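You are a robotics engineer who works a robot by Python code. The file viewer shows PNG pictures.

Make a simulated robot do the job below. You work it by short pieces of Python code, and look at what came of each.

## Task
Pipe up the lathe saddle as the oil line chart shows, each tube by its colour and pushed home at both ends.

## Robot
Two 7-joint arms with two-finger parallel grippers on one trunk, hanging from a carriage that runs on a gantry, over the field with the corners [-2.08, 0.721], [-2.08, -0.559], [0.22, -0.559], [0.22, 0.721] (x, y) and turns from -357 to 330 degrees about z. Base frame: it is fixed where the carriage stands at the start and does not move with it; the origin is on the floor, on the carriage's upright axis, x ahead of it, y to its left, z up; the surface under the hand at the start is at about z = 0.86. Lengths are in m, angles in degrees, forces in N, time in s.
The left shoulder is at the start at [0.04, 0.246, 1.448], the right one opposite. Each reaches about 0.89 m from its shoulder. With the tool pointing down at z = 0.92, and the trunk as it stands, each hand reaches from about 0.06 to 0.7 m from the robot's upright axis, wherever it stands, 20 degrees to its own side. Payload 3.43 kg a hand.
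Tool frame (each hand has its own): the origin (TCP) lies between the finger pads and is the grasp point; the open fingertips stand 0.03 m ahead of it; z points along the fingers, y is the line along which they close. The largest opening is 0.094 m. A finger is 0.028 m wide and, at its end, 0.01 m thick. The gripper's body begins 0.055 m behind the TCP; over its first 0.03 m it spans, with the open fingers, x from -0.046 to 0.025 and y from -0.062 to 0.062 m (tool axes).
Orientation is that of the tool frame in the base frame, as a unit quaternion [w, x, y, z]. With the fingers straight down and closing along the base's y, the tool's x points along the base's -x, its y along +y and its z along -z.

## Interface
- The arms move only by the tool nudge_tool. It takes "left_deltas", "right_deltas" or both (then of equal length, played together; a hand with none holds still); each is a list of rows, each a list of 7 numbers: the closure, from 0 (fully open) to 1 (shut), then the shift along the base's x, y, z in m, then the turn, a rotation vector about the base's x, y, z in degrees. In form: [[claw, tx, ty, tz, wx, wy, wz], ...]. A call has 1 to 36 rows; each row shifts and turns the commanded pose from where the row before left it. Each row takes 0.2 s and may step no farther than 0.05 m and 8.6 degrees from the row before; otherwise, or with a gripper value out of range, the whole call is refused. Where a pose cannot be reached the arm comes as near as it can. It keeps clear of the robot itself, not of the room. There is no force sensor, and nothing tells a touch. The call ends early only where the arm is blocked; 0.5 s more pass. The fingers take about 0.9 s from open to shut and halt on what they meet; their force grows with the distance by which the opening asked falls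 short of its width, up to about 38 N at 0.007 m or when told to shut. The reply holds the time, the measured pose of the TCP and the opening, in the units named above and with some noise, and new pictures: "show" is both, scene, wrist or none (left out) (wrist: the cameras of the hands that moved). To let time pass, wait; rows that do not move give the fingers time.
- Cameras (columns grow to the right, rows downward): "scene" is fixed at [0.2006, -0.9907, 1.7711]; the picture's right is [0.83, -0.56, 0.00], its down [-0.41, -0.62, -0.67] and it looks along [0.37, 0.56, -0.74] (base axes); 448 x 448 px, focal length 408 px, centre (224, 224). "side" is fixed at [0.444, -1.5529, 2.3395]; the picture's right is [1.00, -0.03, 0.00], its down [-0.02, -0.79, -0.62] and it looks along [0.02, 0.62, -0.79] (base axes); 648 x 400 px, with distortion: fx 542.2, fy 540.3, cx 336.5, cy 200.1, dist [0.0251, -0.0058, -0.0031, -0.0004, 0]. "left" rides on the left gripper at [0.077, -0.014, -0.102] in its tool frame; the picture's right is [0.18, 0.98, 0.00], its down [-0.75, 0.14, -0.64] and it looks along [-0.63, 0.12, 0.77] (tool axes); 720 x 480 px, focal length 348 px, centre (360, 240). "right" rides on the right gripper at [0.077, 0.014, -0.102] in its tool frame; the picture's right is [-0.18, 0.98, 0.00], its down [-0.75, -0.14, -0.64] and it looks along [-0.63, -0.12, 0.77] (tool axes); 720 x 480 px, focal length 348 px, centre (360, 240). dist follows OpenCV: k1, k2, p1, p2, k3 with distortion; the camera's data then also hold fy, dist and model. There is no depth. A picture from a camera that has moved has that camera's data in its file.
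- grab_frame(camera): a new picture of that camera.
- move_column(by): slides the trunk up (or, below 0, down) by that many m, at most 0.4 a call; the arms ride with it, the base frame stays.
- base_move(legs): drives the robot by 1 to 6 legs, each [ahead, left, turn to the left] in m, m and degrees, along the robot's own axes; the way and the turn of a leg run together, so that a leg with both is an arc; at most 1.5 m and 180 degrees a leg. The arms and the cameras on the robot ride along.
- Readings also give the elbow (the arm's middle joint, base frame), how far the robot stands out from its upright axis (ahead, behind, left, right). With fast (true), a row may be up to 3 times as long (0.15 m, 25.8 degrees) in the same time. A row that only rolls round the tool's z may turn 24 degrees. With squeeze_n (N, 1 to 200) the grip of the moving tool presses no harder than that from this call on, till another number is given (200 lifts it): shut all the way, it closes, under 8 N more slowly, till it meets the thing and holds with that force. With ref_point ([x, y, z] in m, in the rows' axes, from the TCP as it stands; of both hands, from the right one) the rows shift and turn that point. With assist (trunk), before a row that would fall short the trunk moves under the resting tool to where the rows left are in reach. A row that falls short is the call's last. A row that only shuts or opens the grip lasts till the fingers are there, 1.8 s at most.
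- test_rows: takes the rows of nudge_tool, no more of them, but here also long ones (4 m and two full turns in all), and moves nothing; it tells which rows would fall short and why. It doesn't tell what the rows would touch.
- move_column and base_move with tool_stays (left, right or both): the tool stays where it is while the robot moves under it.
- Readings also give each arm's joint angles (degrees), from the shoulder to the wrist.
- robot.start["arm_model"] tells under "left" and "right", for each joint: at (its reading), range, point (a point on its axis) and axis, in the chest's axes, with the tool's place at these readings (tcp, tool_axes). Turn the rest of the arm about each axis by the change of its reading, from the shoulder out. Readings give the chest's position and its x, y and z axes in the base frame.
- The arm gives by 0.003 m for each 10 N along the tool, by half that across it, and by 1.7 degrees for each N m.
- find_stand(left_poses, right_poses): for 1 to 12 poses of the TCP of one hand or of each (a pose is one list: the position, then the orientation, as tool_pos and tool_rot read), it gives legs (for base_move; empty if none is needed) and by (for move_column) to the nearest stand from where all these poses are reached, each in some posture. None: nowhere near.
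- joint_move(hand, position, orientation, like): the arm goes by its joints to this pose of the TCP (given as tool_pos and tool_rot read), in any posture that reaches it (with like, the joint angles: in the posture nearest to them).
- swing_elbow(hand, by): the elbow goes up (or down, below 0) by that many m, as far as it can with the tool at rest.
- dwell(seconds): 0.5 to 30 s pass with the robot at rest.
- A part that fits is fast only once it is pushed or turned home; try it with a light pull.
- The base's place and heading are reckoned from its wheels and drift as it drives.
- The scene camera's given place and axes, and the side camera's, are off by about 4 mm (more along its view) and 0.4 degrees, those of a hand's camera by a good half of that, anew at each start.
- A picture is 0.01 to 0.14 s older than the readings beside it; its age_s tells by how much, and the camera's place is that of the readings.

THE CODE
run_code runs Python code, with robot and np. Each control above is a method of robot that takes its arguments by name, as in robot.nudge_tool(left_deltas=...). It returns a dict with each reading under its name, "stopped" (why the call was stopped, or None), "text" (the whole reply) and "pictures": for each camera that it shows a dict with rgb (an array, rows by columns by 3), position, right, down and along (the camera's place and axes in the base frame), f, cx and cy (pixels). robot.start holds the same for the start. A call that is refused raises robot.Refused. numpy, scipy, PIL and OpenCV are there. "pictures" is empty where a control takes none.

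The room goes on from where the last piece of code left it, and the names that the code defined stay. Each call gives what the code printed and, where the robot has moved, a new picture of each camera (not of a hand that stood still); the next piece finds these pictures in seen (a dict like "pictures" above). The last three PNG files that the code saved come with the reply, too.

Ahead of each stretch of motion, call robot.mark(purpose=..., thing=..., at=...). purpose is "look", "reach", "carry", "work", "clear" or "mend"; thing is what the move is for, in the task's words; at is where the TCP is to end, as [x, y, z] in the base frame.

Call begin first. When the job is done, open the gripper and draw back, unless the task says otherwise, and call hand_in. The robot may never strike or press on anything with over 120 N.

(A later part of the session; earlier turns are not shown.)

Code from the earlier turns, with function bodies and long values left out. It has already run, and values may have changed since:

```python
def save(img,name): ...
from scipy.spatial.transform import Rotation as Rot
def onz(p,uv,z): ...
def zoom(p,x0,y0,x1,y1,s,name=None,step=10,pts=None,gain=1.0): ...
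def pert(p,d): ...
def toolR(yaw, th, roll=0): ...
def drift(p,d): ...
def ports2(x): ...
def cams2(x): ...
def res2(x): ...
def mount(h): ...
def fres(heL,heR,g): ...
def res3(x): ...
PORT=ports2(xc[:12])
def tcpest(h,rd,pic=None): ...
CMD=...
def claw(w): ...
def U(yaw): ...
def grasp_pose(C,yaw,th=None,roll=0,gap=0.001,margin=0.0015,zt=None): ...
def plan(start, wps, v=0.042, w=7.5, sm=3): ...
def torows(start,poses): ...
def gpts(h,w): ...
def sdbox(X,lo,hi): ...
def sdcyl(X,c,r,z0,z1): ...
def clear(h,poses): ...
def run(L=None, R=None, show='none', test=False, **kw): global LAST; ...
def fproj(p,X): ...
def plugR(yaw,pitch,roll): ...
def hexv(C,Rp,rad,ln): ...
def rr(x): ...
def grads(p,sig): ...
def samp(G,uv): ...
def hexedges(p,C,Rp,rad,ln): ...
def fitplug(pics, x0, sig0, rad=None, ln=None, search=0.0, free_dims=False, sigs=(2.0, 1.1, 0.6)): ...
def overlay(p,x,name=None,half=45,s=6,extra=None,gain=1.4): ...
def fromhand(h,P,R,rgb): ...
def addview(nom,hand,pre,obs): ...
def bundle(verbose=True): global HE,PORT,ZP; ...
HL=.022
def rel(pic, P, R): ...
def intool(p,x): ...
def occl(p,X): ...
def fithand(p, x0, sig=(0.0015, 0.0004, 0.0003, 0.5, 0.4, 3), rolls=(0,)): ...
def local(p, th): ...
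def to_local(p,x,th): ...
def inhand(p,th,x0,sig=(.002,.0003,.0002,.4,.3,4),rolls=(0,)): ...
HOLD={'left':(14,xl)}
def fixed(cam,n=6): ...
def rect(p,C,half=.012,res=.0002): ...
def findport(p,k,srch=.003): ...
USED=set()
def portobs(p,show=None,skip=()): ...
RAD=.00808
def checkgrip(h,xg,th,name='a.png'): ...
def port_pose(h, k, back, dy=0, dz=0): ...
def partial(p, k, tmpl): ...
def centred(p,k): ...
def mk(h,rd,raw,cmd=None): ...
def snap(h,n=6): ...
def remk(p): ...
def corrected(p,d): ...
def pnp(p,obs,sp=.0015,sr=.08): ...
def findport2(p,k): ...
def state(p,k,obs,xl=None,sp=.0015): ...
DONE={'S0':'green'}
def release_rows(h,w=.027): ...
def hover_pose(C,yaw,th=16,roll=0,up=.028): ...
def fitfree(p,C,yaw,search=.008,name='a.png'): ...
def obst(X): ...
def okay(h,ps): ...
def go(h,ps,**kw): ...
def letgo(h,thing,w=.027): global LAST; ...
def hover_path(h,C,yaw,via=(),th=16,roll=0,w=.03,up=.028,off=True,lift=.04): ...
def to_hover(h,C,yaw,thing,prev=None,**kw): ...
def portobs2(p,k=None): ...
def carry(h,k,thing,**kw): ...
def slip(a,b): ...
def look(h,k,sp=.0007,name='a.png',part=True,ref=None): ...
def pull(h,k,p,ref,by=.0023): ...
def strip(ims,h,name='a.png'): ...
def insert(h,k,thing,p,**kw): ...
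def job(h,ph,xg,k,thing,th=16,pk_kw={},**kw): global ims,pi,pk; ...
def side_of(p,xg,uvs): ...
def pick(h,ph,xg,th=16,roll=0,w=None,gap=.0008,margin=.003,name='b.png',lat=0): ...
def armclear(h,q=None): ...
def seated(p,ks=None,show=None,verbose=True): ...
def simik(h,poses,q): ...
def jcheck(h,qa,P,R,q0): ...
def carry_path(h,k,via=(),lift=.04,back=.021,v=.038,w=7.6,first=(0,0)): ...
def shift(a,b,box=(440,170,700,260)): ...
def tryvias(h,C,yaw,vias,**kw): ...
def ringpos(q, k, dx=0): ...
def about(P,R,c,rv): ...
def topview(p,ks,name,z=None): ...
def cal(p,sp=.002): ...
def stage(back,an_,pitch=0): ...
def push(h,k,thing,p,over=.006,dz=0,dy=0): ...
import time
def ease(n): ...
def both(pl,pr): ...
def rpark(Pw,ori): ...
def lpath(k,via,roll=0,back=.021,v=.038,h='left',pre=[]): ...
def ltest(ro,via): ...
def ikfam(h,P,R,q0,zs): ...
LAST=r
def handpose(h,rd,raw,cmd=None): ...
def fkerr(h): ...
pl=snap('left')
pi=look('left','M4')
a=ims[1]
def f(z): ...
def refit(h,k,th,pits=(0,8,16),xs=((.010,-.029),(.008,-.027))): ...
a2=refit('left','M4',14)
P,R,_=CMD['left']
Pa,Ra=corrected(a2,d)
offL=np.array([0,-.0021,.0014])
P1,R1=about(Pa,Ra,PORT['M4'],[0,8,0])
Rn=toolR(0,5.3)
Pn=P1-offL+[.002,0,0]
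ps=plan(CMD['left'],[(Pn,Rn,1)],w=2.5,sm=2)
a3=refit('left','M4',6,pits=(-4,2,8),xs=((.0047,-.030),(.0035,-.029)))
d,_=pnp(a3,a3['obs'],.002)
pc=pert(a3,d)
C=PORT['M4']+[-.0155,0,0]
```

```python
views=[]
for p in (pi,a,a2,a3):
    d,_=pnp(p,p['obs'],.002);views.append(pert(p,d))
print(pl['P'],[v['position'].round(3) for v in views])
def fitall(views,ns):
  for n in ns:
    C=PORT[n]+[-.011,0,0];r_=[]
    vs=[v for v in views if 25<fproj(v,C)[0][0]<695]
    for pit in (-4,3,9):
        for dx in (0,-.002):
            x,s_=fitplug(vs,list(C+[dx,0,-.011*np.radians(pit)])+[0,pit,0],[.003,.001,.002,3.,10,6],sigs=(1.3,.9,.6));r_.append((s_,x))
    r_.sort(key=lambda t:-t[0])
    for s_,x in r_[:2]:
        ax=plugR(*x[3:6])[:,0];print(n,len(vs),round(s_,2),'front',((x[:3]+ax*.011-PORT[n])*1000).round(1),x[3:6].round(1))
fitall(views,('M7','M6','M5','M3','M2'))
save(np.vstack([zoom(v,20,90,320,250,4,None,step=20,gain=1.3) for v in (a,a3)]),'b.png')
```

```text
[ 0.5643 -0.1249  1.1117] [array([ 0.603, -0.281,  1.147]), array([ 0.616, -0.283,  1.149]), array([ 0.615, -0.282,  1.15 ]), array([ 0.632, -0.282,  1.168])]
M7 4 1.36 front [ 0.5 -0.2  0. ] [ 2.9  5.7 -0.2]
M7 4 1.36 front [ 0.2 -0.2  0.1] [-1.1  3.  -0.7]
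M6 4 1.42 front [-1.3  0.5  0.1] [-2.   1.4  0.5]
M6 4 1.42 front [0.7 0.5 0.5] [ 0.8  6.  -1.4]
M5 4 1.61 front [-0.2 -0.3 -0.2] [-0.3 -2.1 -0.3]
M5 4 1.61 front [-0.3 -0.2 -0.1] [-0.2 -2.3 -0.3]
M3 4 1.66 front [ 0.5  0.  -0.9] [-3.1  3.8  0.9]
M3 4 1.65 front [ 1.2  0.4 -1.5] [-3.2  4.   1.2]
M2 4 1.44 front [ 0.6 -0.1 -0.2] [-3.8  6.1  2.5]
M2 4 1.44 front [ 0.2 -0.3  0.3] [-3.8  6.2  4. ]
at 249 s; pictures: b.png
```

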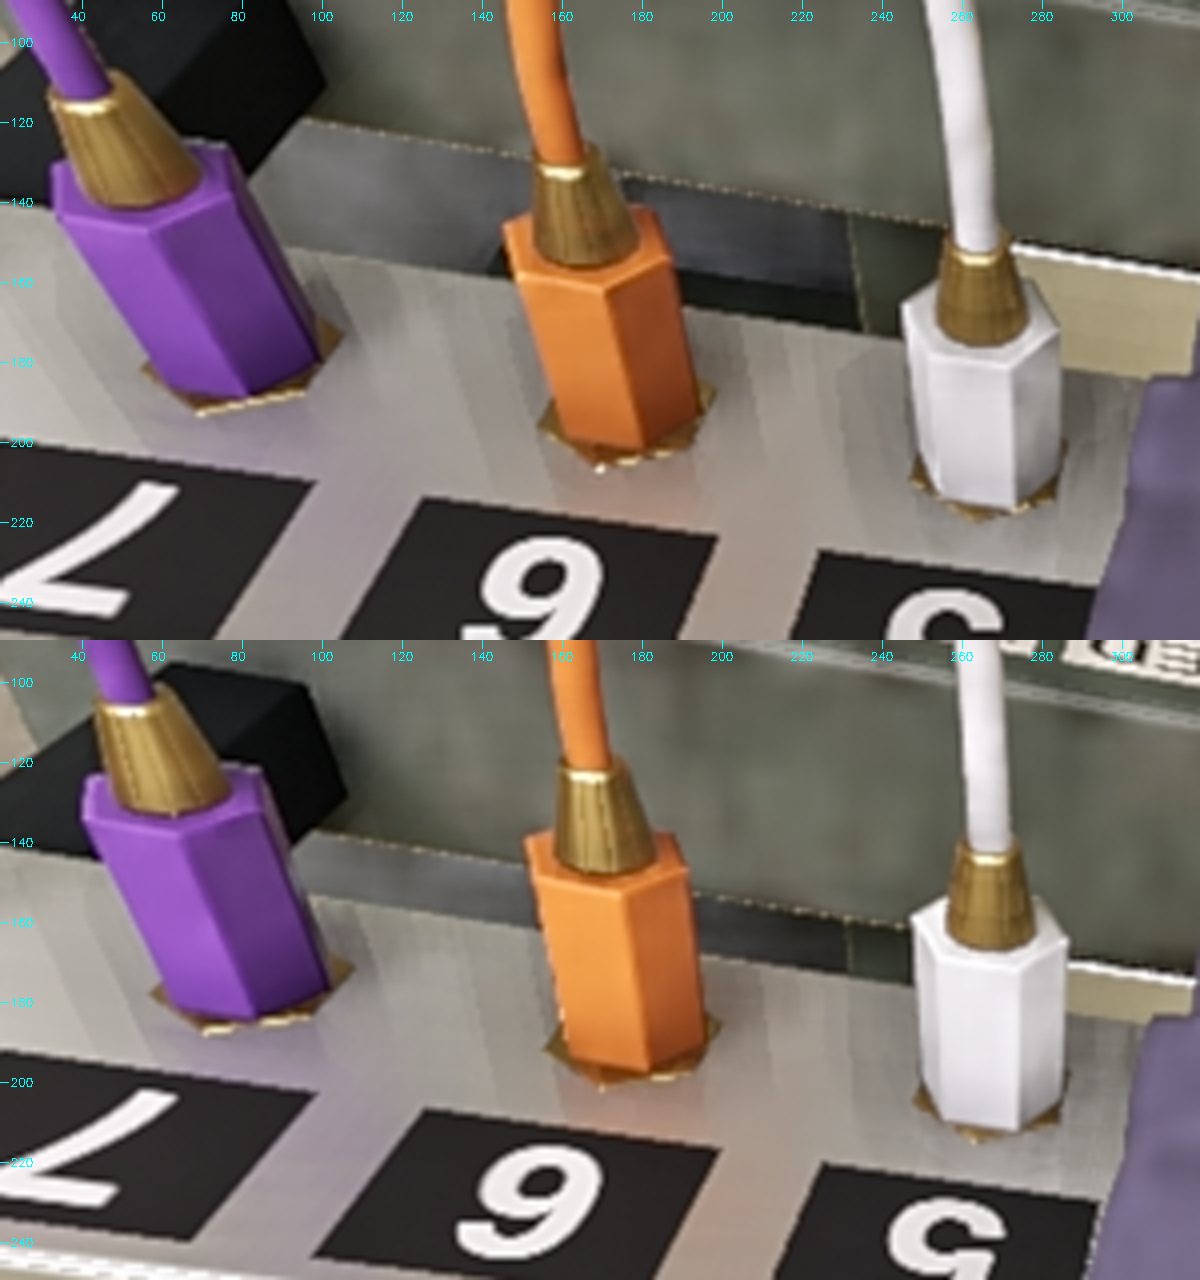

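```python
HOLD['left']=(6,np.array([.0062,-.0001,-.0313,0,4.5,31.5,RAD,HL]))
P,R,_=CMD['left'];R2=toolR(0,4.3)
ps=[(P+d,r_,1) for d,r_ in (([.0025,0,.0012],R2),([.0055,0,.0012],R2),([.0072,0,.0012],R2),([.0072,0,.0012],R2))]
robot.mark(purpose='work',thing='green tube',at=[float(a) for a in P+[.003,0,.001]])
run(L=ps);print(fkerr('left'))
a4=refit('left','M4',6,pits=(0,5,10),xs=((.0062,-.0313),(.004,-.030)));print(slip(a3,a4))
```

```text
left t 249.9 pos [0.7239, -0.2673, 1.0749] err mm [-3.8 -1.6  3.2] deg [-0.11  0.29 -0.12] grip 0.0125 q [44.6, -20.6, -21.2, 49.8, -10.3, -94.5, 39.5] elbow [0.4035, -0.0785, 1.2447] chest z 1.4474
(array([-2.7, -1. ,  2.5]), array([-0.02,  0.22,  0.02]))
MIN(-0.4,1.6) M1(-0.2,1.5) 
1.27 [  7.3  -0.2 -30.9   0.6   5.8  31. ]
1.2 [  7.2  -0.4 -30.9   0.8  14.   30.2]
1.14 [  5.5  -0.5 -29.1   0.4  11.9  30.9]
1.07 [  6.    0.5 -29.8  -0.9   6.7  28. ]
M4 hex front - port mm [1.01 0.31 0.92] axis [0.998 0.011 0.068] hand-cmd [-3.8 -2.   1.5] sd [0.56 0.68 0.66]
(np.float64(0.0), np.float64(-0.6), 0.839099109172821)
at 250 s; pictures: scene, left, side, a.png
```

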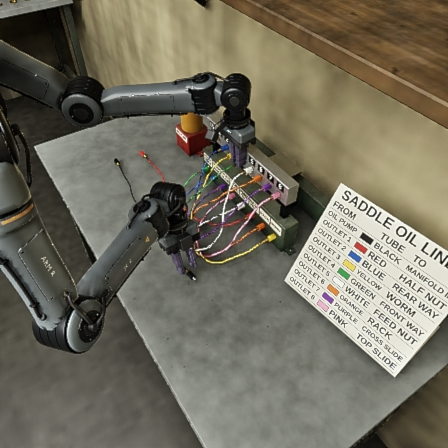

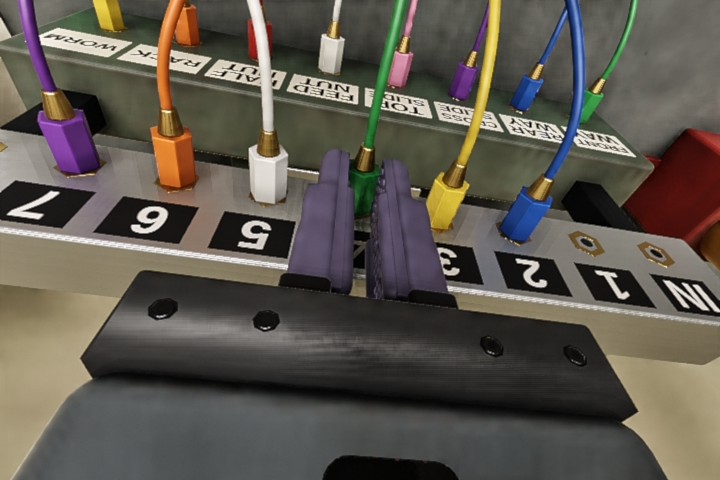

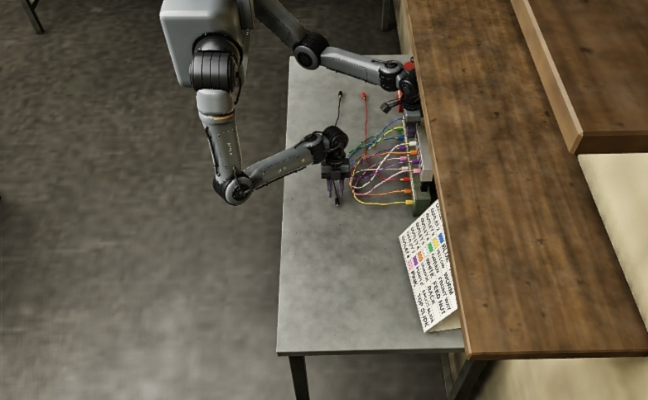

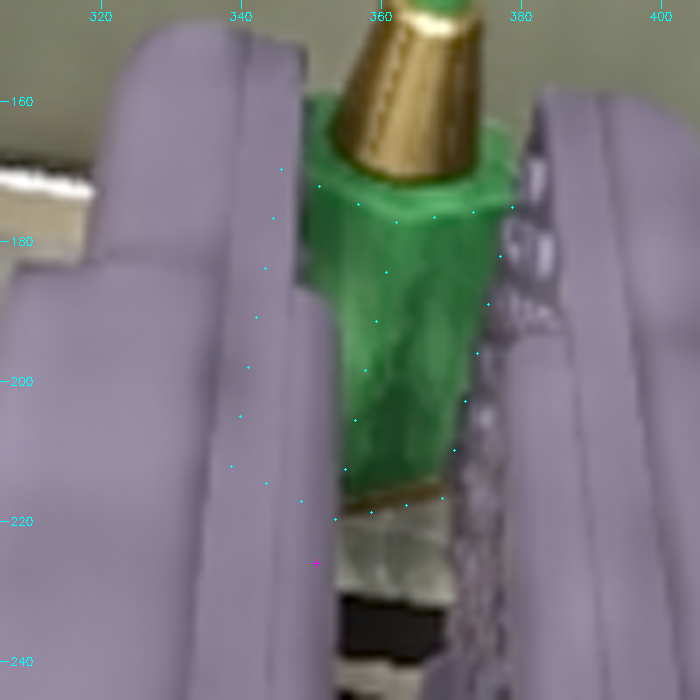

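```python
P,R,_=CMD['left']
robot.mark(purpose='work',thing='green tube',at=[float(a) for a in a4['st'][2]])
run(L=[(P+[.0025,0,-.0003],R,1),(P+[.0025,0,-.0003],R,1)]);print(fkerr('left'))
a5=look('left','M4',sp=.002,name=None,part=False,ref=a3)
a6=pull('left','M4',a5,a3)
strip([a3,a4,a5,a6],'left')
```

```text
left t 250.4 pos [0.7243, -0.2674, 1.0751] err mm [-5.9 -1.7  3.7] deg [ 0.12  0.75 -0.22] grip 0.0125 q [45.5, -20.9, -20.9, 48.4, -10.2, -94.5, 39.2] elbow [0.4037, -0.078, 1.2501] chest z 1.4475
(array([-3.7, -1.5,  3.9]), array([ 0.26,  0.65, -0.17]))
MIN(-1.6,3.2) M1(-1.1,3.1) 
slip px (np.float64(0.0), np.float64(-0.4), 0.8495389223098755)
M4 hex front - port mm [-0.35  0.09  0.46] axis [ 0.999 -0.003  0.035] hand-cmd [-6.  -2.3  2.1] sd [0.55 0.68 0.66]
left t 251.5 pos [0.7234, -0.2673, 1.0747] err mm [ 1.5 -1.6  3.3] deg [-0.11 -0.51 -0.12] grip 0.0125 q [44.3, -20.0, -20.5, 50.4, -19.0, -94.1, 47.3] elbow [0.4022, -0.0755, 1.2418] chest z 1.4483
fk err (array([ 0.4, -1.4,  2. ]), array([-0.08, -0.5 ,  0.04]))
MIN(1.6,-0.3) M1(1.2,-0.3) 
slip px (np.float64(0.0), np.float64(-0.4), 0.9081640839576721)
M4 hex front - port mm [-0.46  0.12  0.58] axis [ 0.998 -0.001  0.058] hand-cmd [ 1.5 -2.1  1.9] sd [0.56 0.68 0.65]
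at 252 s; pictures: scene, side, a.png
```

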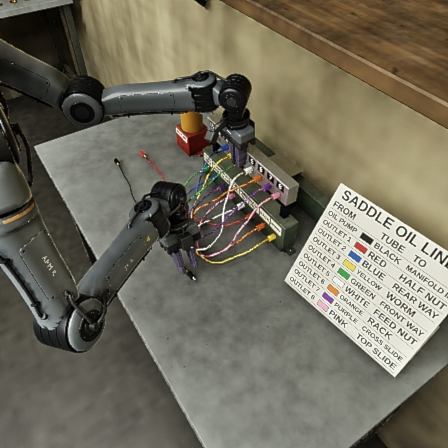

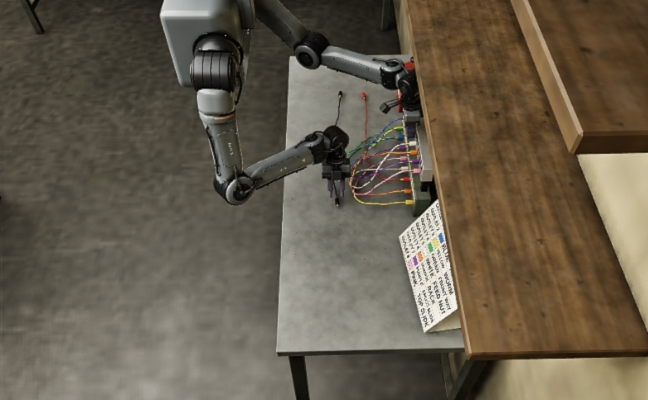

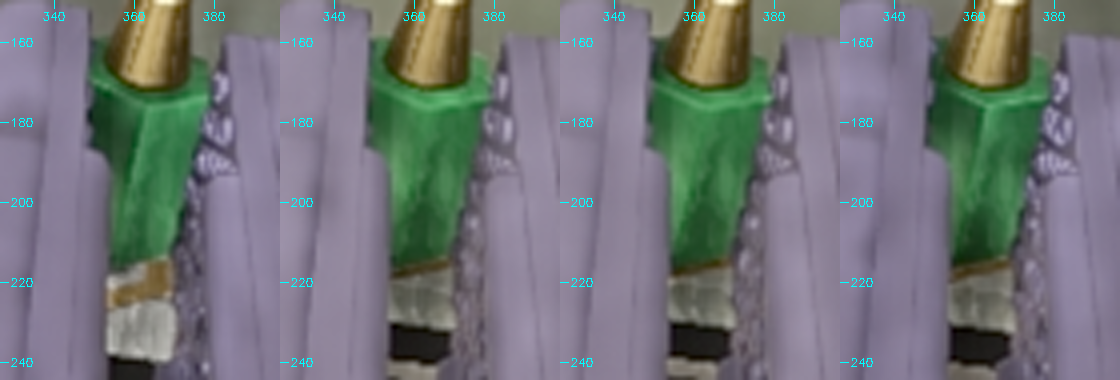

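```python
USED.add('M4');DONE['M4']='green tube'
sc=fixed('scene',10);zoom(sc,100,135,250,260,7,'b.png',gain=1.2)
Cr=onz(pl,(570,139),ZP);print(Cr,onz(pl,(530,122),ZP-.003),onz(sc,(142.5,155),ZP))
xr=fitfree(pl,Cr,95)
Ck=onz(pl,(679,84),ZP);print(Ck);xk=fitfree(pl,Ck,88,name='c.png')
vias=[[([.64,-.19,1.12],(12,16,0)),([.585,.02,1.06],(62,20,-12))],[([.64,-.19,1.12],(15,20,-5)),([.585,.03,1.04],(70,20,-12))]]
tryvias('left',xr[:3],xr[3],vias,w=.027)
```

```text
[0.5954 0.1362 0.8661] [0.608  0.0859 0.8631] [0.5952 0.1248 0.8661]
plug [ 0.597   0.1356  0.8661 94.9073 -0.0509  0.3215] 1.53
[0.5021 0.1486 0.8661]
plug [ 0.5025  0.1454  0.866  82.9071 -0.0416 -0.5184] 1.47
19 [([0.64, -0.19, 1.12], (12, 16, 0)), ([0.585, 0.02, 1.06], (62, 20, -12))] left hand would fall short: row 4, 5, 6, 7, 8, 9, 10, 11, 12 (row 4: joint 2, 5 at its end (1 is at the shoulder); short by 0.034 m and 5.0 degrees; another pos
19 [([0.64, -0.19, 1.12], (15, 20, -5)), ([0.585, 0.03, 1.04], (70, 20, -12))] left hand would fall short: row 4, 5, 6, 7, 8, 9, 10, 11, 12, 13 (row 4: the arm would meet the robot's body; short by 0.031 m and 6.0 degrees; another posture
at 252 s; pictures: scene, side, b.png, a.png, c.png
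```

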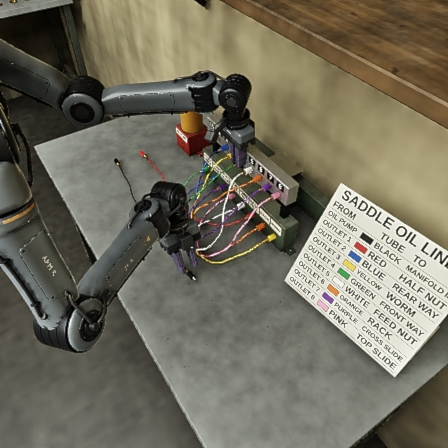

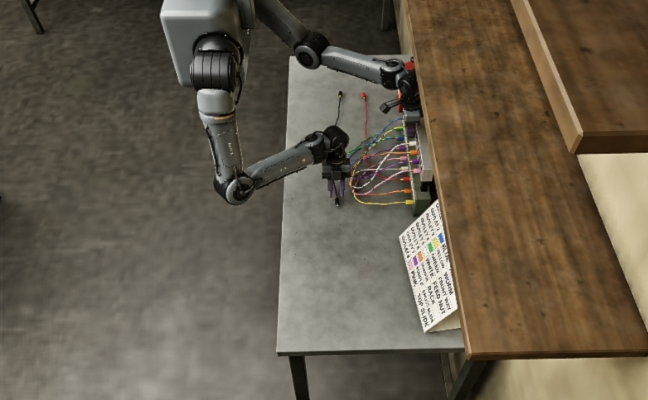

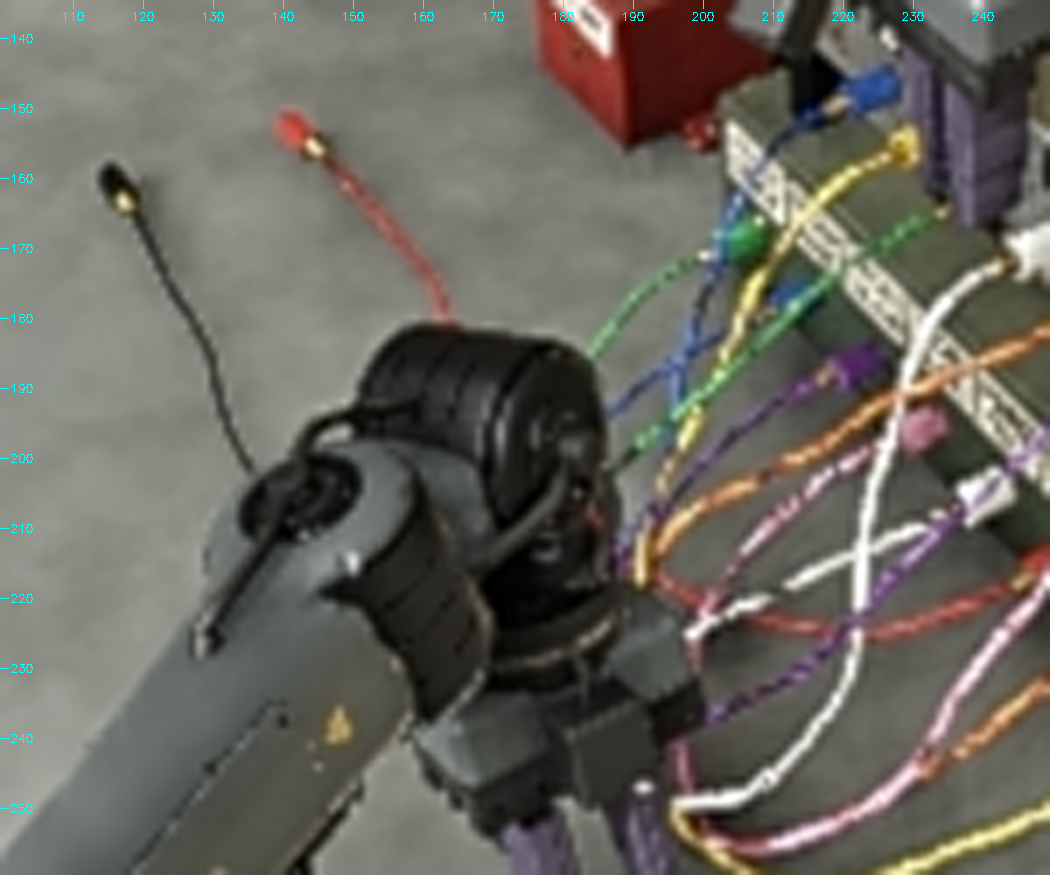

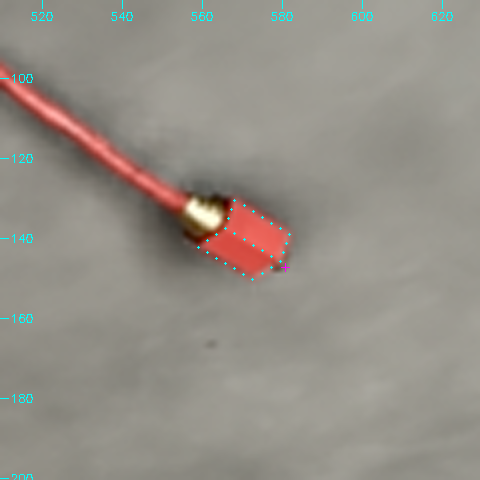

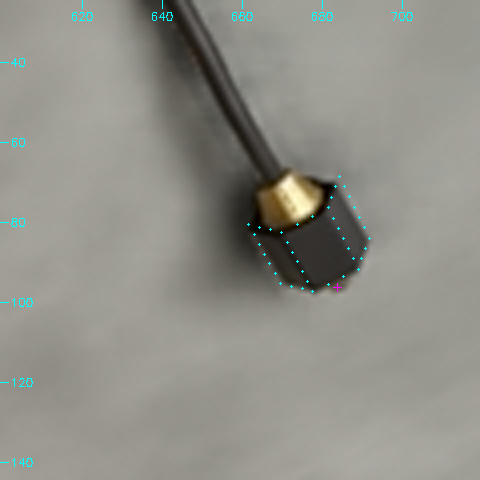

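```python
vias=[[([.69,-.20,1.115],(3,6,0)),([.64,-.06,1.11],(25,14,-3)),([.598,.06,1.02],(75,18,-10))],
      [([.685,-.21,1.115],(0,8,0)),([.635,-.07,1.10],(30,16,-6)),([.598,.06,1.01],(78,18,-10))],
      [([.69,-.20,1.115],(8,5,-4)),([.63,-.05,1.09],(40,14,-10)),([.598,.07,1.0],(82,16,-8))],
      [([.67,-.16,1.115],(8,9,0)),([.60,.04,1.04],(68,18,-12))],
      [([.67,-.16,1.115],(12,8,-6)),([.60,.04,1.04],(68,16,-12))]]
tryvias('left',xr[:3],xr[3],vias,w=.027,lift=.035)
```

```text
20 [([0.69, -0.2, 1.115], (3, 6, 0)), ([0.64, -0.06, 1.11], (25, 14, -3)), ([0.598, 0.06, 1.02], (75, 18, -10))] left hand would fall short: row 4, 5, 6, 7, 8, 9, 10, 11, 12, 13, 14 (row 4: the arm would meet the robot's body; short by 0.037 m and 2.0 degrees; another post
20 [([0.685, -0.21, 1.115], (0, 8, 0)), ([0.635, -0.07, 1.1], (30, 16, -6)), ([0.598, 0.06, 1.01], (78, 18, -10))] left hand would fall short: row 4, 5, 6, 7, 8, 9, 10, 11, 12, 13, 14 (row 4: the arm would meet the robot's body; short by 0.035 m and 2.0 degrees; another post
19 [([0.69, -0.2, 1.115], (8, 5, -4)), ([0.63, -0.05, 1.09], (40, 14, -10)), ([0.598, 0.07, 1.0], (82, 16, -8))] left hand would fall short: row 4, 5, 6, 7, 8, 9, 10, 12, 13, 14 (row 4: the arm would meet the robot's body; short by 0.034 m and 5.0 degrees; another posture 
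20 [([0.67, -0.16, 1.115], (8, 9, 0)), ([0.6, 0.04, 1.04], (68, 18, -12))] left hand would fall short: row 4, 5, 6, 7, 8, 9, 10, 11, 12, 13, 14 (row 4: the arm would meet the robot's body; short by 0.035 m and 3.0 degrees; another post
19 [([0.67, -0.16, 1.115], (12, 8, -6)), ([0.6, 0.04, 1.04], (68, 16, -12))] left hand would fall short: row 4, 5, 6, 7, 8, 9, 10, 11, 12, 13 (row 4: the arm would meet the robot's body; short by 0.036 m and 4.0 degrees; another posture
at 252 s; pictures: scene, side
```

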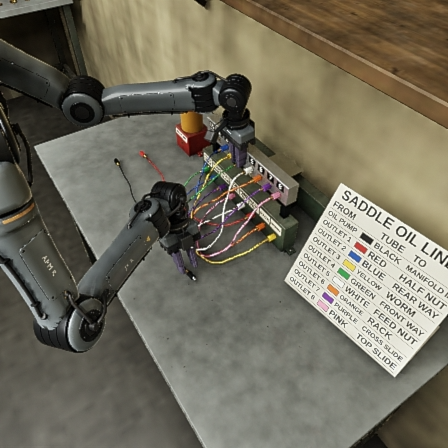

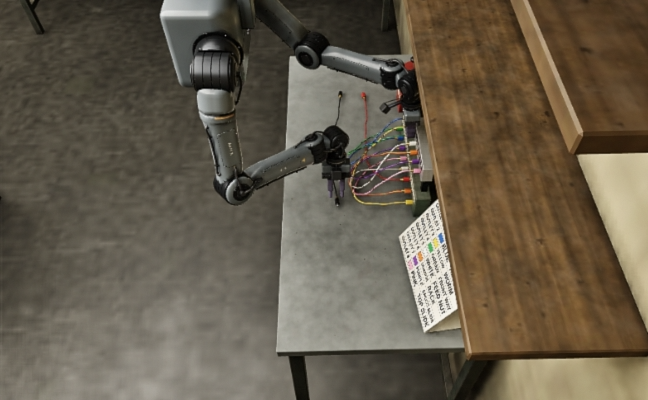

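```python
def lroute(wp0,C,yaw,w=.027):
    hov,gr=hover_pose(C,yaw,16,0,.028);st=[CMD['left'][0],CMD['left'][1],claw(.027)]
    wps=[(np.array(a[0],float),toolR(*a[1]),claw(w))+tuple(a[2:]) for a in wp0]+[(hov+[0,0,.025],gr,claw(w)),(hov,gr,claw(w),.02)]
    return plan(st,wps,v=.04,w=7.8),hov
P=CMD['left'][0];print(P)
rng=np.random.default_rng(3);U_=rng.uniform;goodL=[];t0=time.time()
for i in range(120):
    wp0=[([round(P[0]-U_(.015,.035),3),round(P[1],4),round(U_(1.092,1.11),3)],(0,round(U_(8,20)),0),.02),
         ([round(U_(.62,.68),3),round(U_(-.26,-.18),3),round(U_(1.105,1.13),3)],(round(U_(-10,15)),round(U_(12,26)),round(U_(-10,12)))),
         ([round(U_(.57,.63),3),round(U_(-.12,-.04),3),round(U_(1.08,1.11),3)],(round(U_(15,45)),round(U_(16,24)),round(U_(-10,2)))),
         ([.595,.06,1.01],(76,18,-10))]
    ps,hov=lroute(wp0,xr[:3],xr[3]);t=robot.test_rows(left_deltas=torows(CMD['left'],ps))['text']
    if i<12: print(wp0[:2],t[24:130])
    if t.startswith('every'): goodL.append(wp0);print('OK',len(ps),wp0)
    if len(goodL)>=6 or time.time()-t0>120: break
print(i)
```

```text
[ 0.7219 -0.2657  1.0714]
[([np.float64(0.705), np.float64(-0.2657), 1.096], (0, 18, 0), 0.02), ([0.655, -0.252, 1.116], (2, 14, 6))] 
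OK 20 [([np.float64(0.705), np.float64(-0.2657), 1.096], (0, 18, 0), 0.02), ([0.655, -0.252, 1.116], (2, 14, 6)), ([0.577, -0.089, 1.096], (28, 21, -1)), ([0.595, 0.06, 1.01], (76, 18, -10))]
[([np.float64(0.688), np.float64(-0.2657), 1.097], (0, 16, 0), 0.02), ([0.662, -0.237, 1.105], (14, 16, -3))] 
OK 20 [([np.float64(0.688), np.float64(-0.2657), 1.097], (0, 16, 0), 0.02), ([0.662, -0.237, 1.105], (14, 16, -3)), ([0.624, -0.073, 1.094], (38, 16, -2)), ([0.595, 0.06, 1.01], (76, 18, -10))]
[([np.float64(0.699), np.float64(-0.2657), 1.094], (0, 16, 0), 0.02), ([0.676, -0.243, 1.121], (-3, 22, 6))] 
OK 20 [([np.float64(0.699), np.float64(-0.2657), 1.094], (0, 16, 0), 0.02), ([0.676, -0.243, 1.121], (-3, 22, 6)), ([0.583, -0.054, 1.1], (35, 23, -5)), ([0.595, 0.06, 1.01], (76, 18, -10))]
[([np.float64(0.692), np.float64(-0.2657), 1.108], (0, 9, 0), 0.02), ([0.671, -0.228, 1.117], (-6, 22, -4))] rt: row 4, 5, 6, 7, 8, 9, 10, 11, 12, 13, 14, 15, 16 (row 4: the arm would meet the robot's body; short by
[([np.float64(0.703), np.float64(-0.2657), 1.105], (0, 17, 0), 0.02), ([0.654, -0.186, 1.11], (11, 14, 11))] 
OK 20 [([np.float64(0.703), np.float64(-0.2657), 1.105], (0, 17, 0), 0.02), ([0.654, -0.186, 1.11], (11, 14, 11)), ([0.607, -0.071, 1.109], (39, 22, -9)), ([0.595, 0.06, 1.01], (76, 18, -10))]
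[([np.float64(0.7), np.float64(-0.2657), 1.094], (0, 10, 0), 0.02), ([0.633, -0.191, 1.108], (-3, 19, 9))] 
OK 21 [([np.float64(0.7), np.float64(-0.2657), 1.094], (0, 10, 0), 0.02), ([0.633, -0.191, 1.108], (-3, 19, 9)), ([0.628, -0.063, 1.086], (31, 22, -9)), ([0.595, 0.06, 1.01], (76, 18, -10))]
[([np.float64(0.693), np.float64(-0.2657), 1.099], (0, 15, 0), 0.02), ([0.66, -0.206, 1.118], (4, 15, 1))] 
OK 20 [([np.float64(0.693), np.float64(-0.2657), 1.099], (0, 15, 0), 0.02), ([0.66, -0.206, 1.118], (4, 15, 1)), ([0.578, -0.082, 1.096], (38, 19, -10)), ([0.595, 0.06, 1.01], (76, 18, -10))]
6
at 252 s; pictures: scene, side
```

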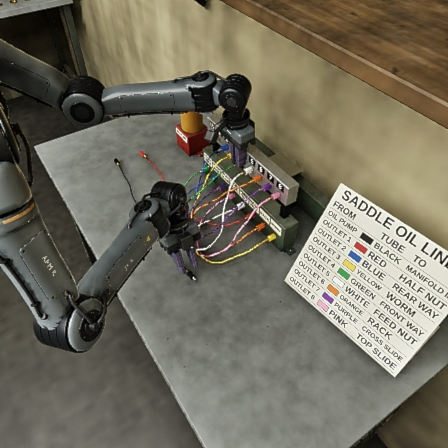

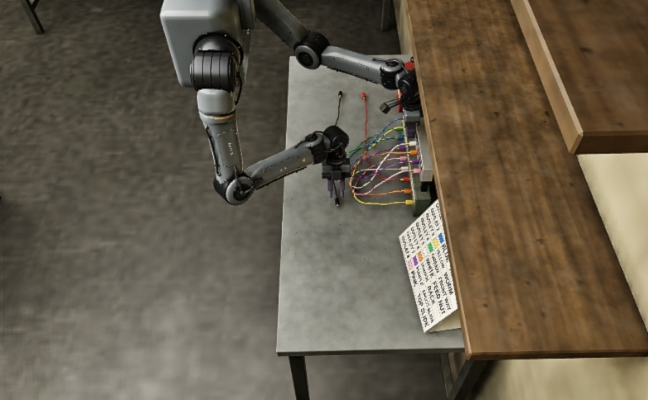

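```python
wp0=[([.695,-.2657,1.099],(0,16,0),.02),([.655,-.215,1.112],(5,16,2)),([.60,-.075,1.095],(35,20,-6)),([.595,.06,1.01],(76,18,-10))]
ps,hov=lroute(wp0,xr[:3],xr[3])
print(clear('left',ps));t=robot.test_rows(left_deltas=torows(CMD['left'],ps))['text'];print(t)
if t.startswith('every'):
    letgo('left','green tube')
    pg=snap('left');pg['obs']=portobs2(pg);zoom(pg,230,110,480,250,4,'b.png',step=20,gain=1.3)
    robot.mark(purpose='reach',thing='red tube',at=[float(a) for a in hov-[0,0,.028]])
    run(L=ps);print('out of reach' in LAST['text'],fkerr('left'))
    ph=snap('left');xg=fitfree(ph,xr[:3],xr[3])
```

```text
{'table': (0.029, 18), 'manif': (0.0057, 0)}
every row is in reach
opened 0.0264 t 252.3
MIN(1.3,-0.2) M1(1.1,-0.3) 
left t 256.6 pos [0.5974, 0.1175, 0.9203] err mm [-1.  -1.4 -0.5] deg [ 0.28  0.16 -0.14] grip 0.0264 q [9.4, 14.5, -15.5, 84.8, 10.1, -95.6, 97.6] elbow [0.2494, 0.1278, 1.1295] chest z 1.4483
False (array([-1.8, -1. , -0.2]), array([0.21, 0.19, 0.06]))
plug [ 0.5973  0.1342  0.8661 96.6348  0.0143 -0.2858] 1.47
at 257 s; pictures: scene, left, side, b.png, a.png
```

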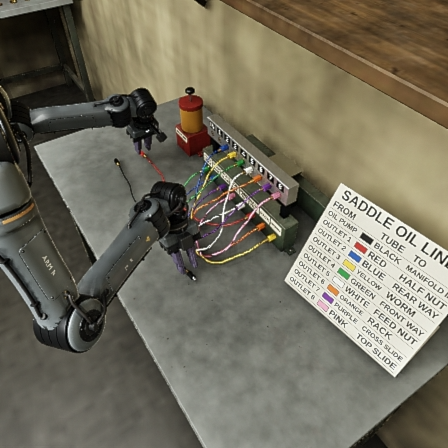

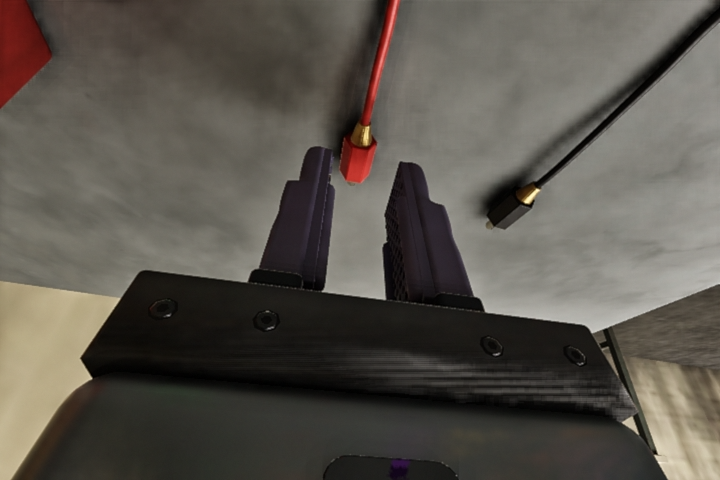

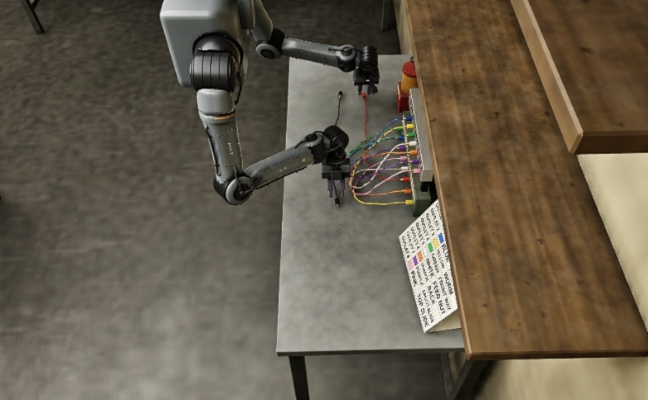

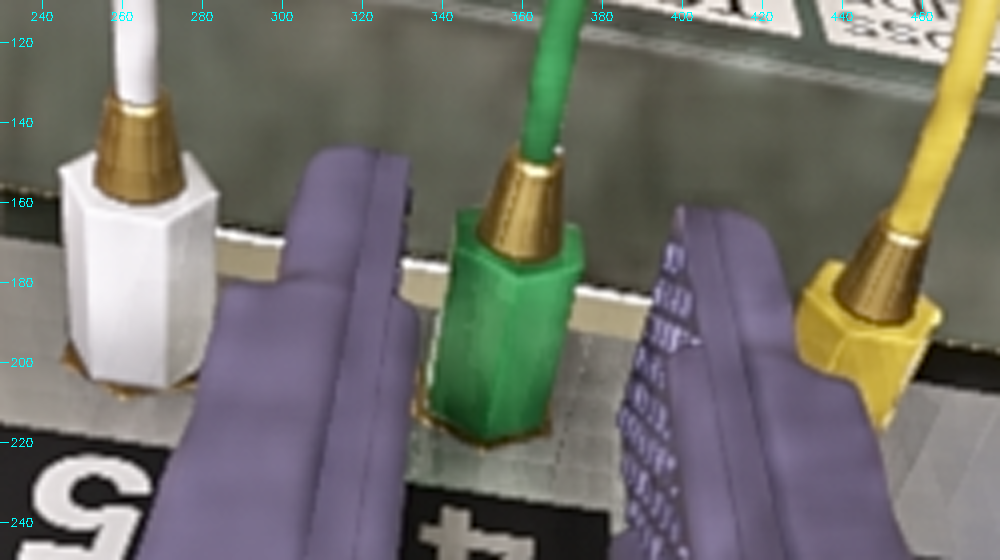

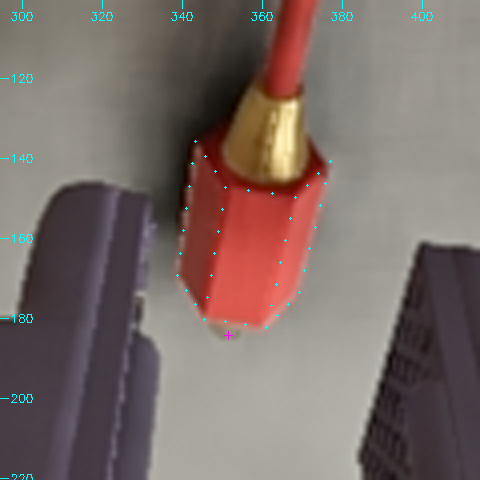

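```python
pk=pick('left',ph,xg,16,gap=.0002,margin=.0033);print(fkerr('left'))
```

```text
5 rows {'table': (0.0002, 3)} 
left t 258.3 pos [0.5987, 0.1199, 0.8934] err mm [-1.3 -1.6  1.4] deg [ 0.19  0.2  -0.39] grip 0.0144 q [10.2, 13.4, -15.7, 79.4, 10.9, -91.5, 98.4] elbow [0.2526, 0.1223, 1.1253] chest z 1.4483
before closing [ 14.8   -0.31 -27.55   0.28  -0.23  -0.42]
in hand [ 15.98   0.06 -27.54   0.07  -0.27   0.77] 1.63 margin mm 5.3 axis above low corner 5.2
(array([-1.4, -2.3,  1.9]), array([ 0.19,  0.12, -0.16]))
at 258 s; pictures: scene, left, side, b.png
```

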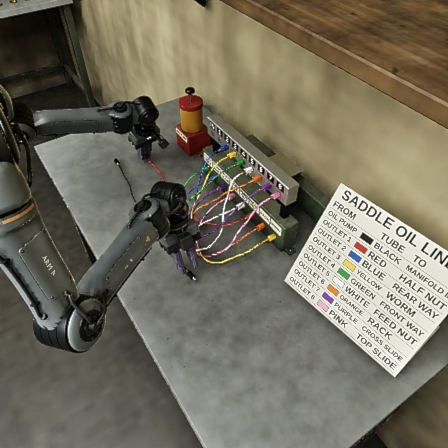

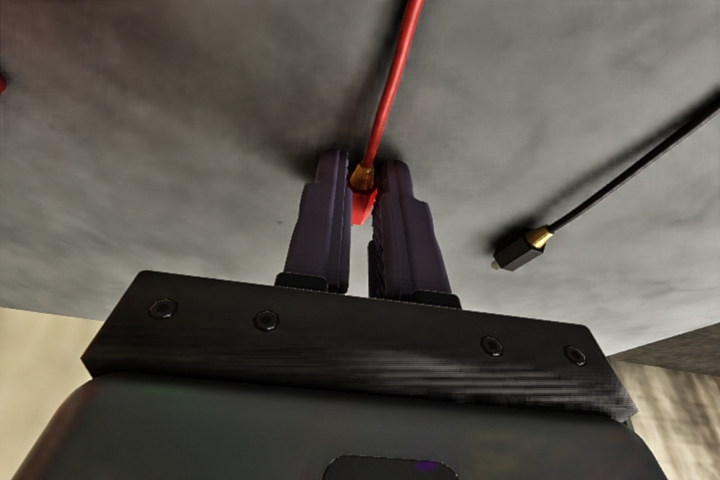

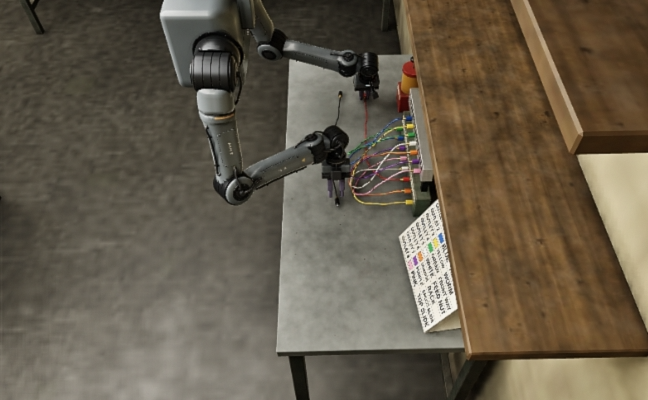

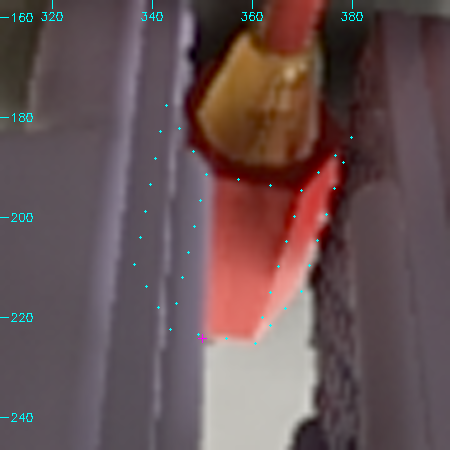

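```python
th_,xl=HOLD['left'];xl=xl.copy();xl[0]=.0152;xl[2]=-.0268;HOLD['left']=(16,xl)
P,R,_=CMD['left'];pre=[(P+[0,-.005,.05],R,1,.022)]
for via in ([([.57,.05,1.02],(68,20,-12)),([.595,-.07,1.09],(26,19,-4)),([.652,-.142,1.093],(3,17,0))],
            [([.58,.05,1.02],(65,20,-10)),([.61,-.07,1.09],(22,20,-2)),([.655,-.142,1.093],(2,17,0))]):
    psL,pp=lpath('M1',via,0,pre=pre);psL=[(p+np.array([0,.0015,-.0013])*min(1,(i+1)/10),r_,c) for i,(p,r_,c) in enumerate(psL)]
    t=robot.test_rows(left_deltas=torows(CMD['left'],psL+[(psL[-1][0]+[.028,0,0],psL[-1][1],1)]))['text'];print(len(psL),clear('left',psL),t)
    if t.startswith('every'):
        robot.mark(purpose='carry',thing='red tube',at=[float(a) for a in pp])
        run(L=psL);print('out of reach' in LAST['text'],fkerr('left'))
        pi=look('left','M1');break
```

```text
20 {'table': (0.0059, 0), 'manif': (0.0263, 19)} every row is in reach
left t 262.6 pos [0.6929, -0.1488, 1.0697] err mm [ 0.2 -1.6  1.8] deg [ 0.11 -0.41  0.02] grip 0.0143 q [24.7, -5.3, -21.2, 86.2, -19.6, -96.0, 41.3] elbow [0.3324, 0.0086, 1.1559] chest z 1.4481
False (array([-0.3, -0.4,  1.9]), array([ 0.01, -0.37,  0.07]))
P(-0.1,0.3) 
target port (0.2,0.0) c0.18
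in hand [ 15.26  -0.08 -26.76  -0.08  -0.53   2.35] 1.33
M1 hex front - port mm [-21.3    0.27   1.14] axis [1.    0.    0.005] hand-cmd [-0.5 -1.1  1.8] sd [0.44 0.35 0.38]
at 263 s; pictures: scene, left, side, a.png
```

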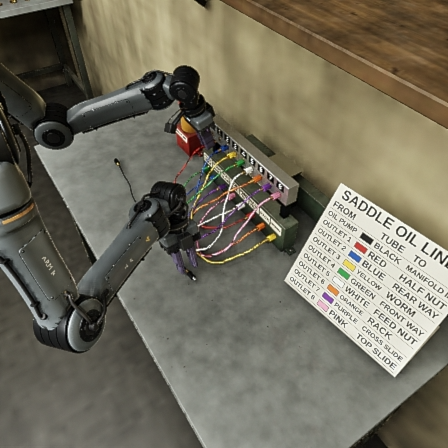

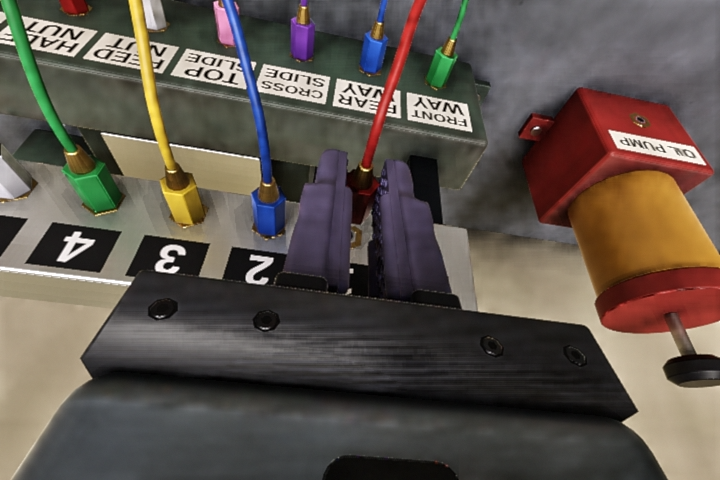

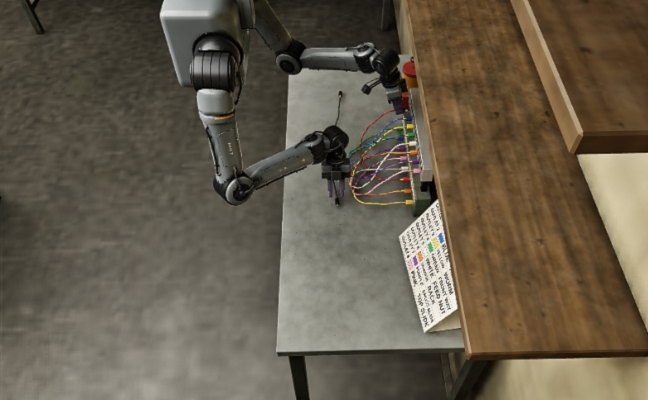

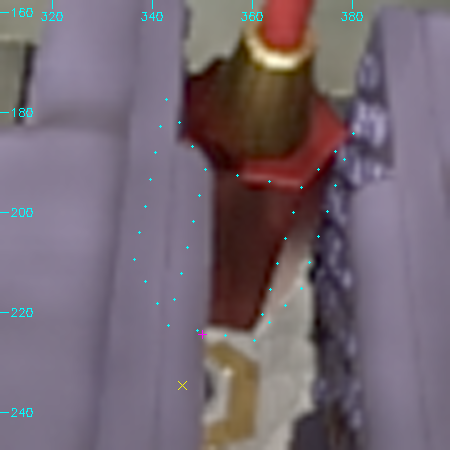

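```python
for p in (pk,pi):
    q=local(p,16);res=[]
    for pit in (-6,-3,0,3):
        for dx in (.0142,.0157):
            xx,s_=fitplug([q],[dx,0,-.0268,0,pit,1],[.002,.0003,.0002,.6,8,4],sigs=(1.1,.6));res.append((s_,xx))
    res.sort(key=lambda t:-t[0])
    for s_,xx in res[:3]: print(round(s_,2),(xx[:6]*[1000,1000,1000,1,1,1]).round(1))
    print()
save(np.hstack([zoom(p,335,150,395,245,9,None,gain=1.9) for p in (pk,pi)]),'b.png')
```

```text
1.66 [ 14.9  -0.  -26.8   0.1  -1.4   1.5]
1.66 [ 14.9  -0.  -26.8   0.1  -1.4   1.4]
1.65 [ 14.9  -0.  -26.8   0.2  -1.5   1.8]

1.51 [ 14.6  -0.2 -26.8  -0.1  -3.8   1.4]
1.5 [ 14.5  -0.2 -26.8   0.   -3.9   1.1]
1.5 [ 14.5  -0.2 -26.8  -0.1  -3.8   1. ]
at 263 s; pictures: b.png
```

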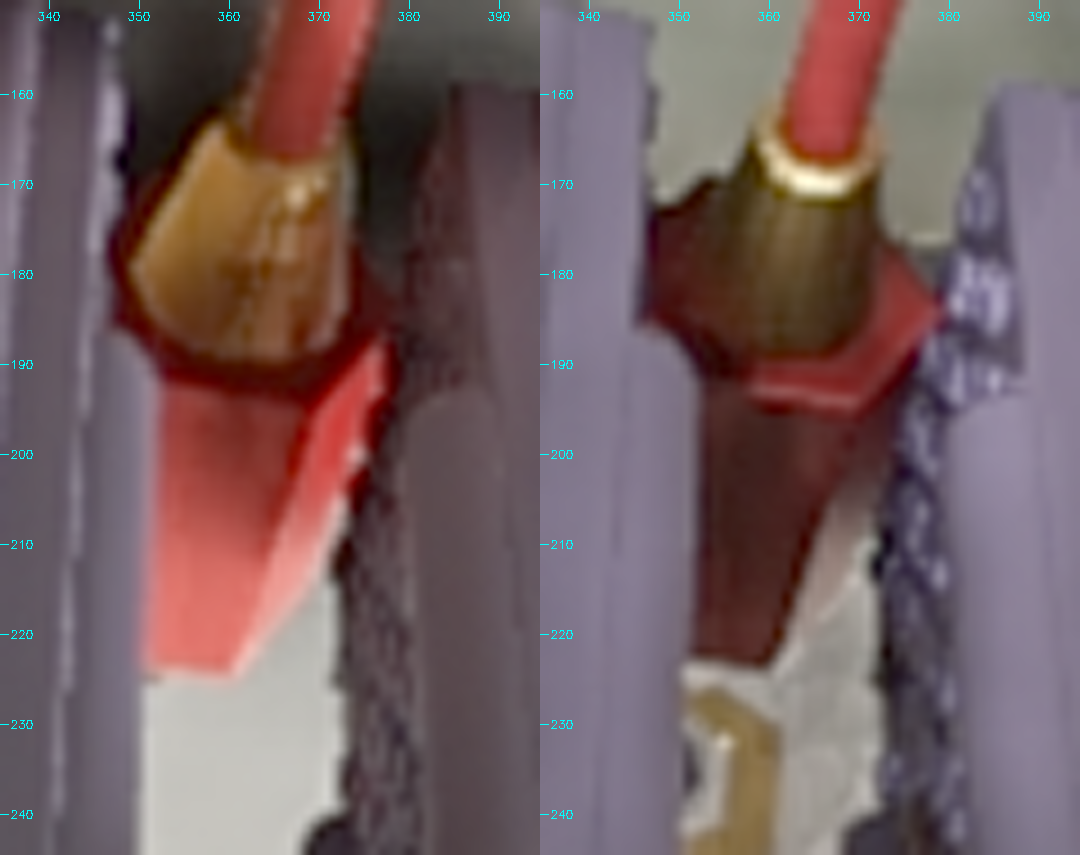

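```python
e,ax,Ph=pi['st'];P,R,_=CMD['left']
base=P+[0,-.0002,-.0006];D=-e[0]
ps=[(base+[D-d,0,0],R,1) for d in (.017,.013,.010,.0075,.0055)]
robot.mark(purpose='work',thing='red tube',at=[float(a) for a in base+[D,0,0]])
run(L=ps);print(fkerr('left'))
b1=look('left','M1',sp=.002,name=None,part=True,ref=pi);strip([pi,b1],'left')
```

```text
left t 264.0 pos [0.7065, -0.1485, 1.0699] err mm [-2.  -1.1  2.6] deg [ 0.11 -0.16  0.02] grip 0.0143 q [27.0, -5.7, -20.8, 82.6, -19.2, -94.9, 40.9] elbow [0.3412, 0.006, 1.1611] chest z 1.4479
(array([-2.1, -0.3,  1.4]), array([ 0.06, -0.09,  0.31]))
P(0.5,0.2) 
target port (-3.0,-3.0) c0.58
slip px (np.float64(0.0), np.float64(0.0), 0.8539957404136658)
M1 hex front - port mm [-7.23  0.17  0.33] axis [1.    0.003 0.001] hand-cmd [-2.1 -1.1  1.7] sd [0.84 1.37 1.4 ]
at 264 s; pictures: scene, left, side, a.png
```

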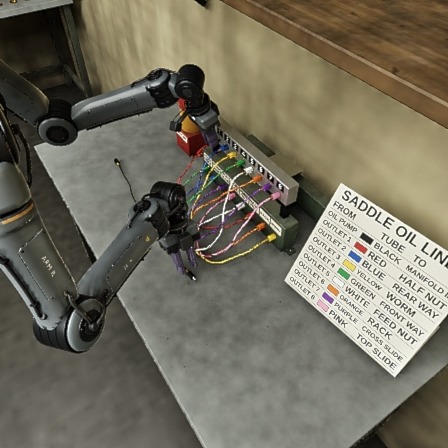

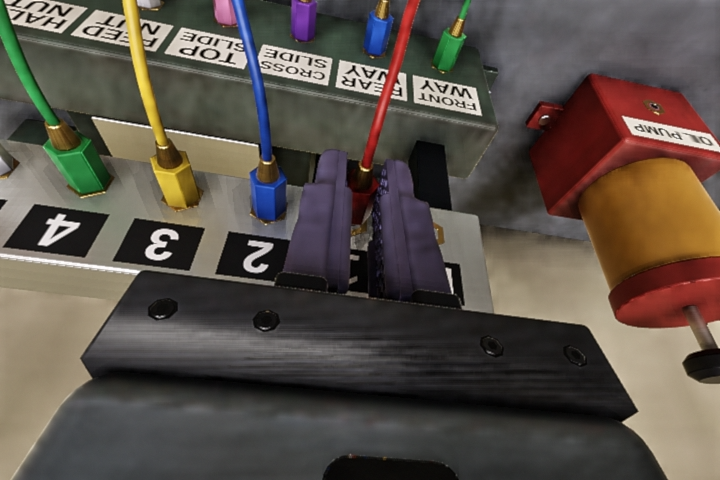

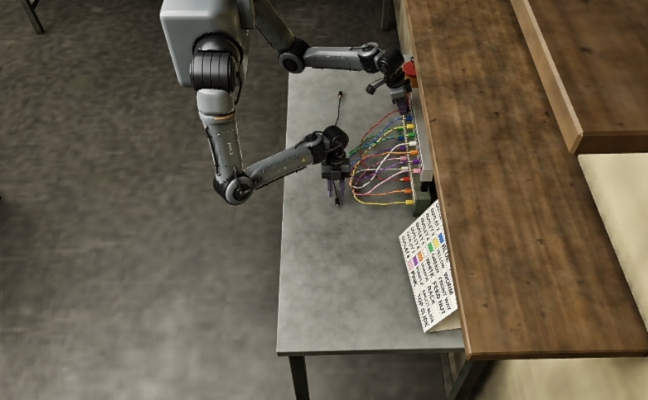

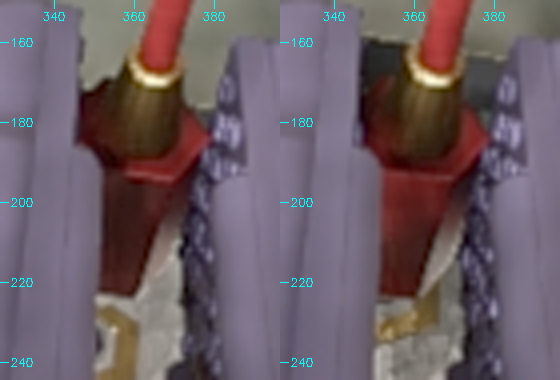

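```python
ps=[(base+[D+d,0,z],R,1) for d,z in ((-.002,0),(.0015,0),(.004,-.0002),(.0055,-.0004),(.0055,-.0004))]
run(L=ps);print(fkerr('left'))
b2=look('left','M1',sp=.002,name=None,part=False,ref=pi);strip([pi,b1,b2],'left')
```

```text
left t 265.1 pos [0.7131, -0.1487, 1.0691] err mm [-6.4 -1.3  2.2] deg [0.1  0.53 0.13] grip 0.0143 q [28.7, -6.2, -20.3, 80.1, -19.1, -94.7, 40.4] elbow [0.3507, 0.0055, 1.1673] chest z 1.448
(array([-4.3, -0.4,  3. ]), array([0.26, 0.45, 0.29]))
P(-1.3,2.1) 
slip px (np.float64(0.2), np.float64(-0.2), 0.7187908291816711)
M1 hex front - port mm [-0.41  0.57 -0.11] axis [ 1.     0.003 -0.011] hand-cmd [-5.9 -0.8  1.9] sd [0.81 1.38 1.41]
at 265 s; pictures: scene, left, side, a.png
```

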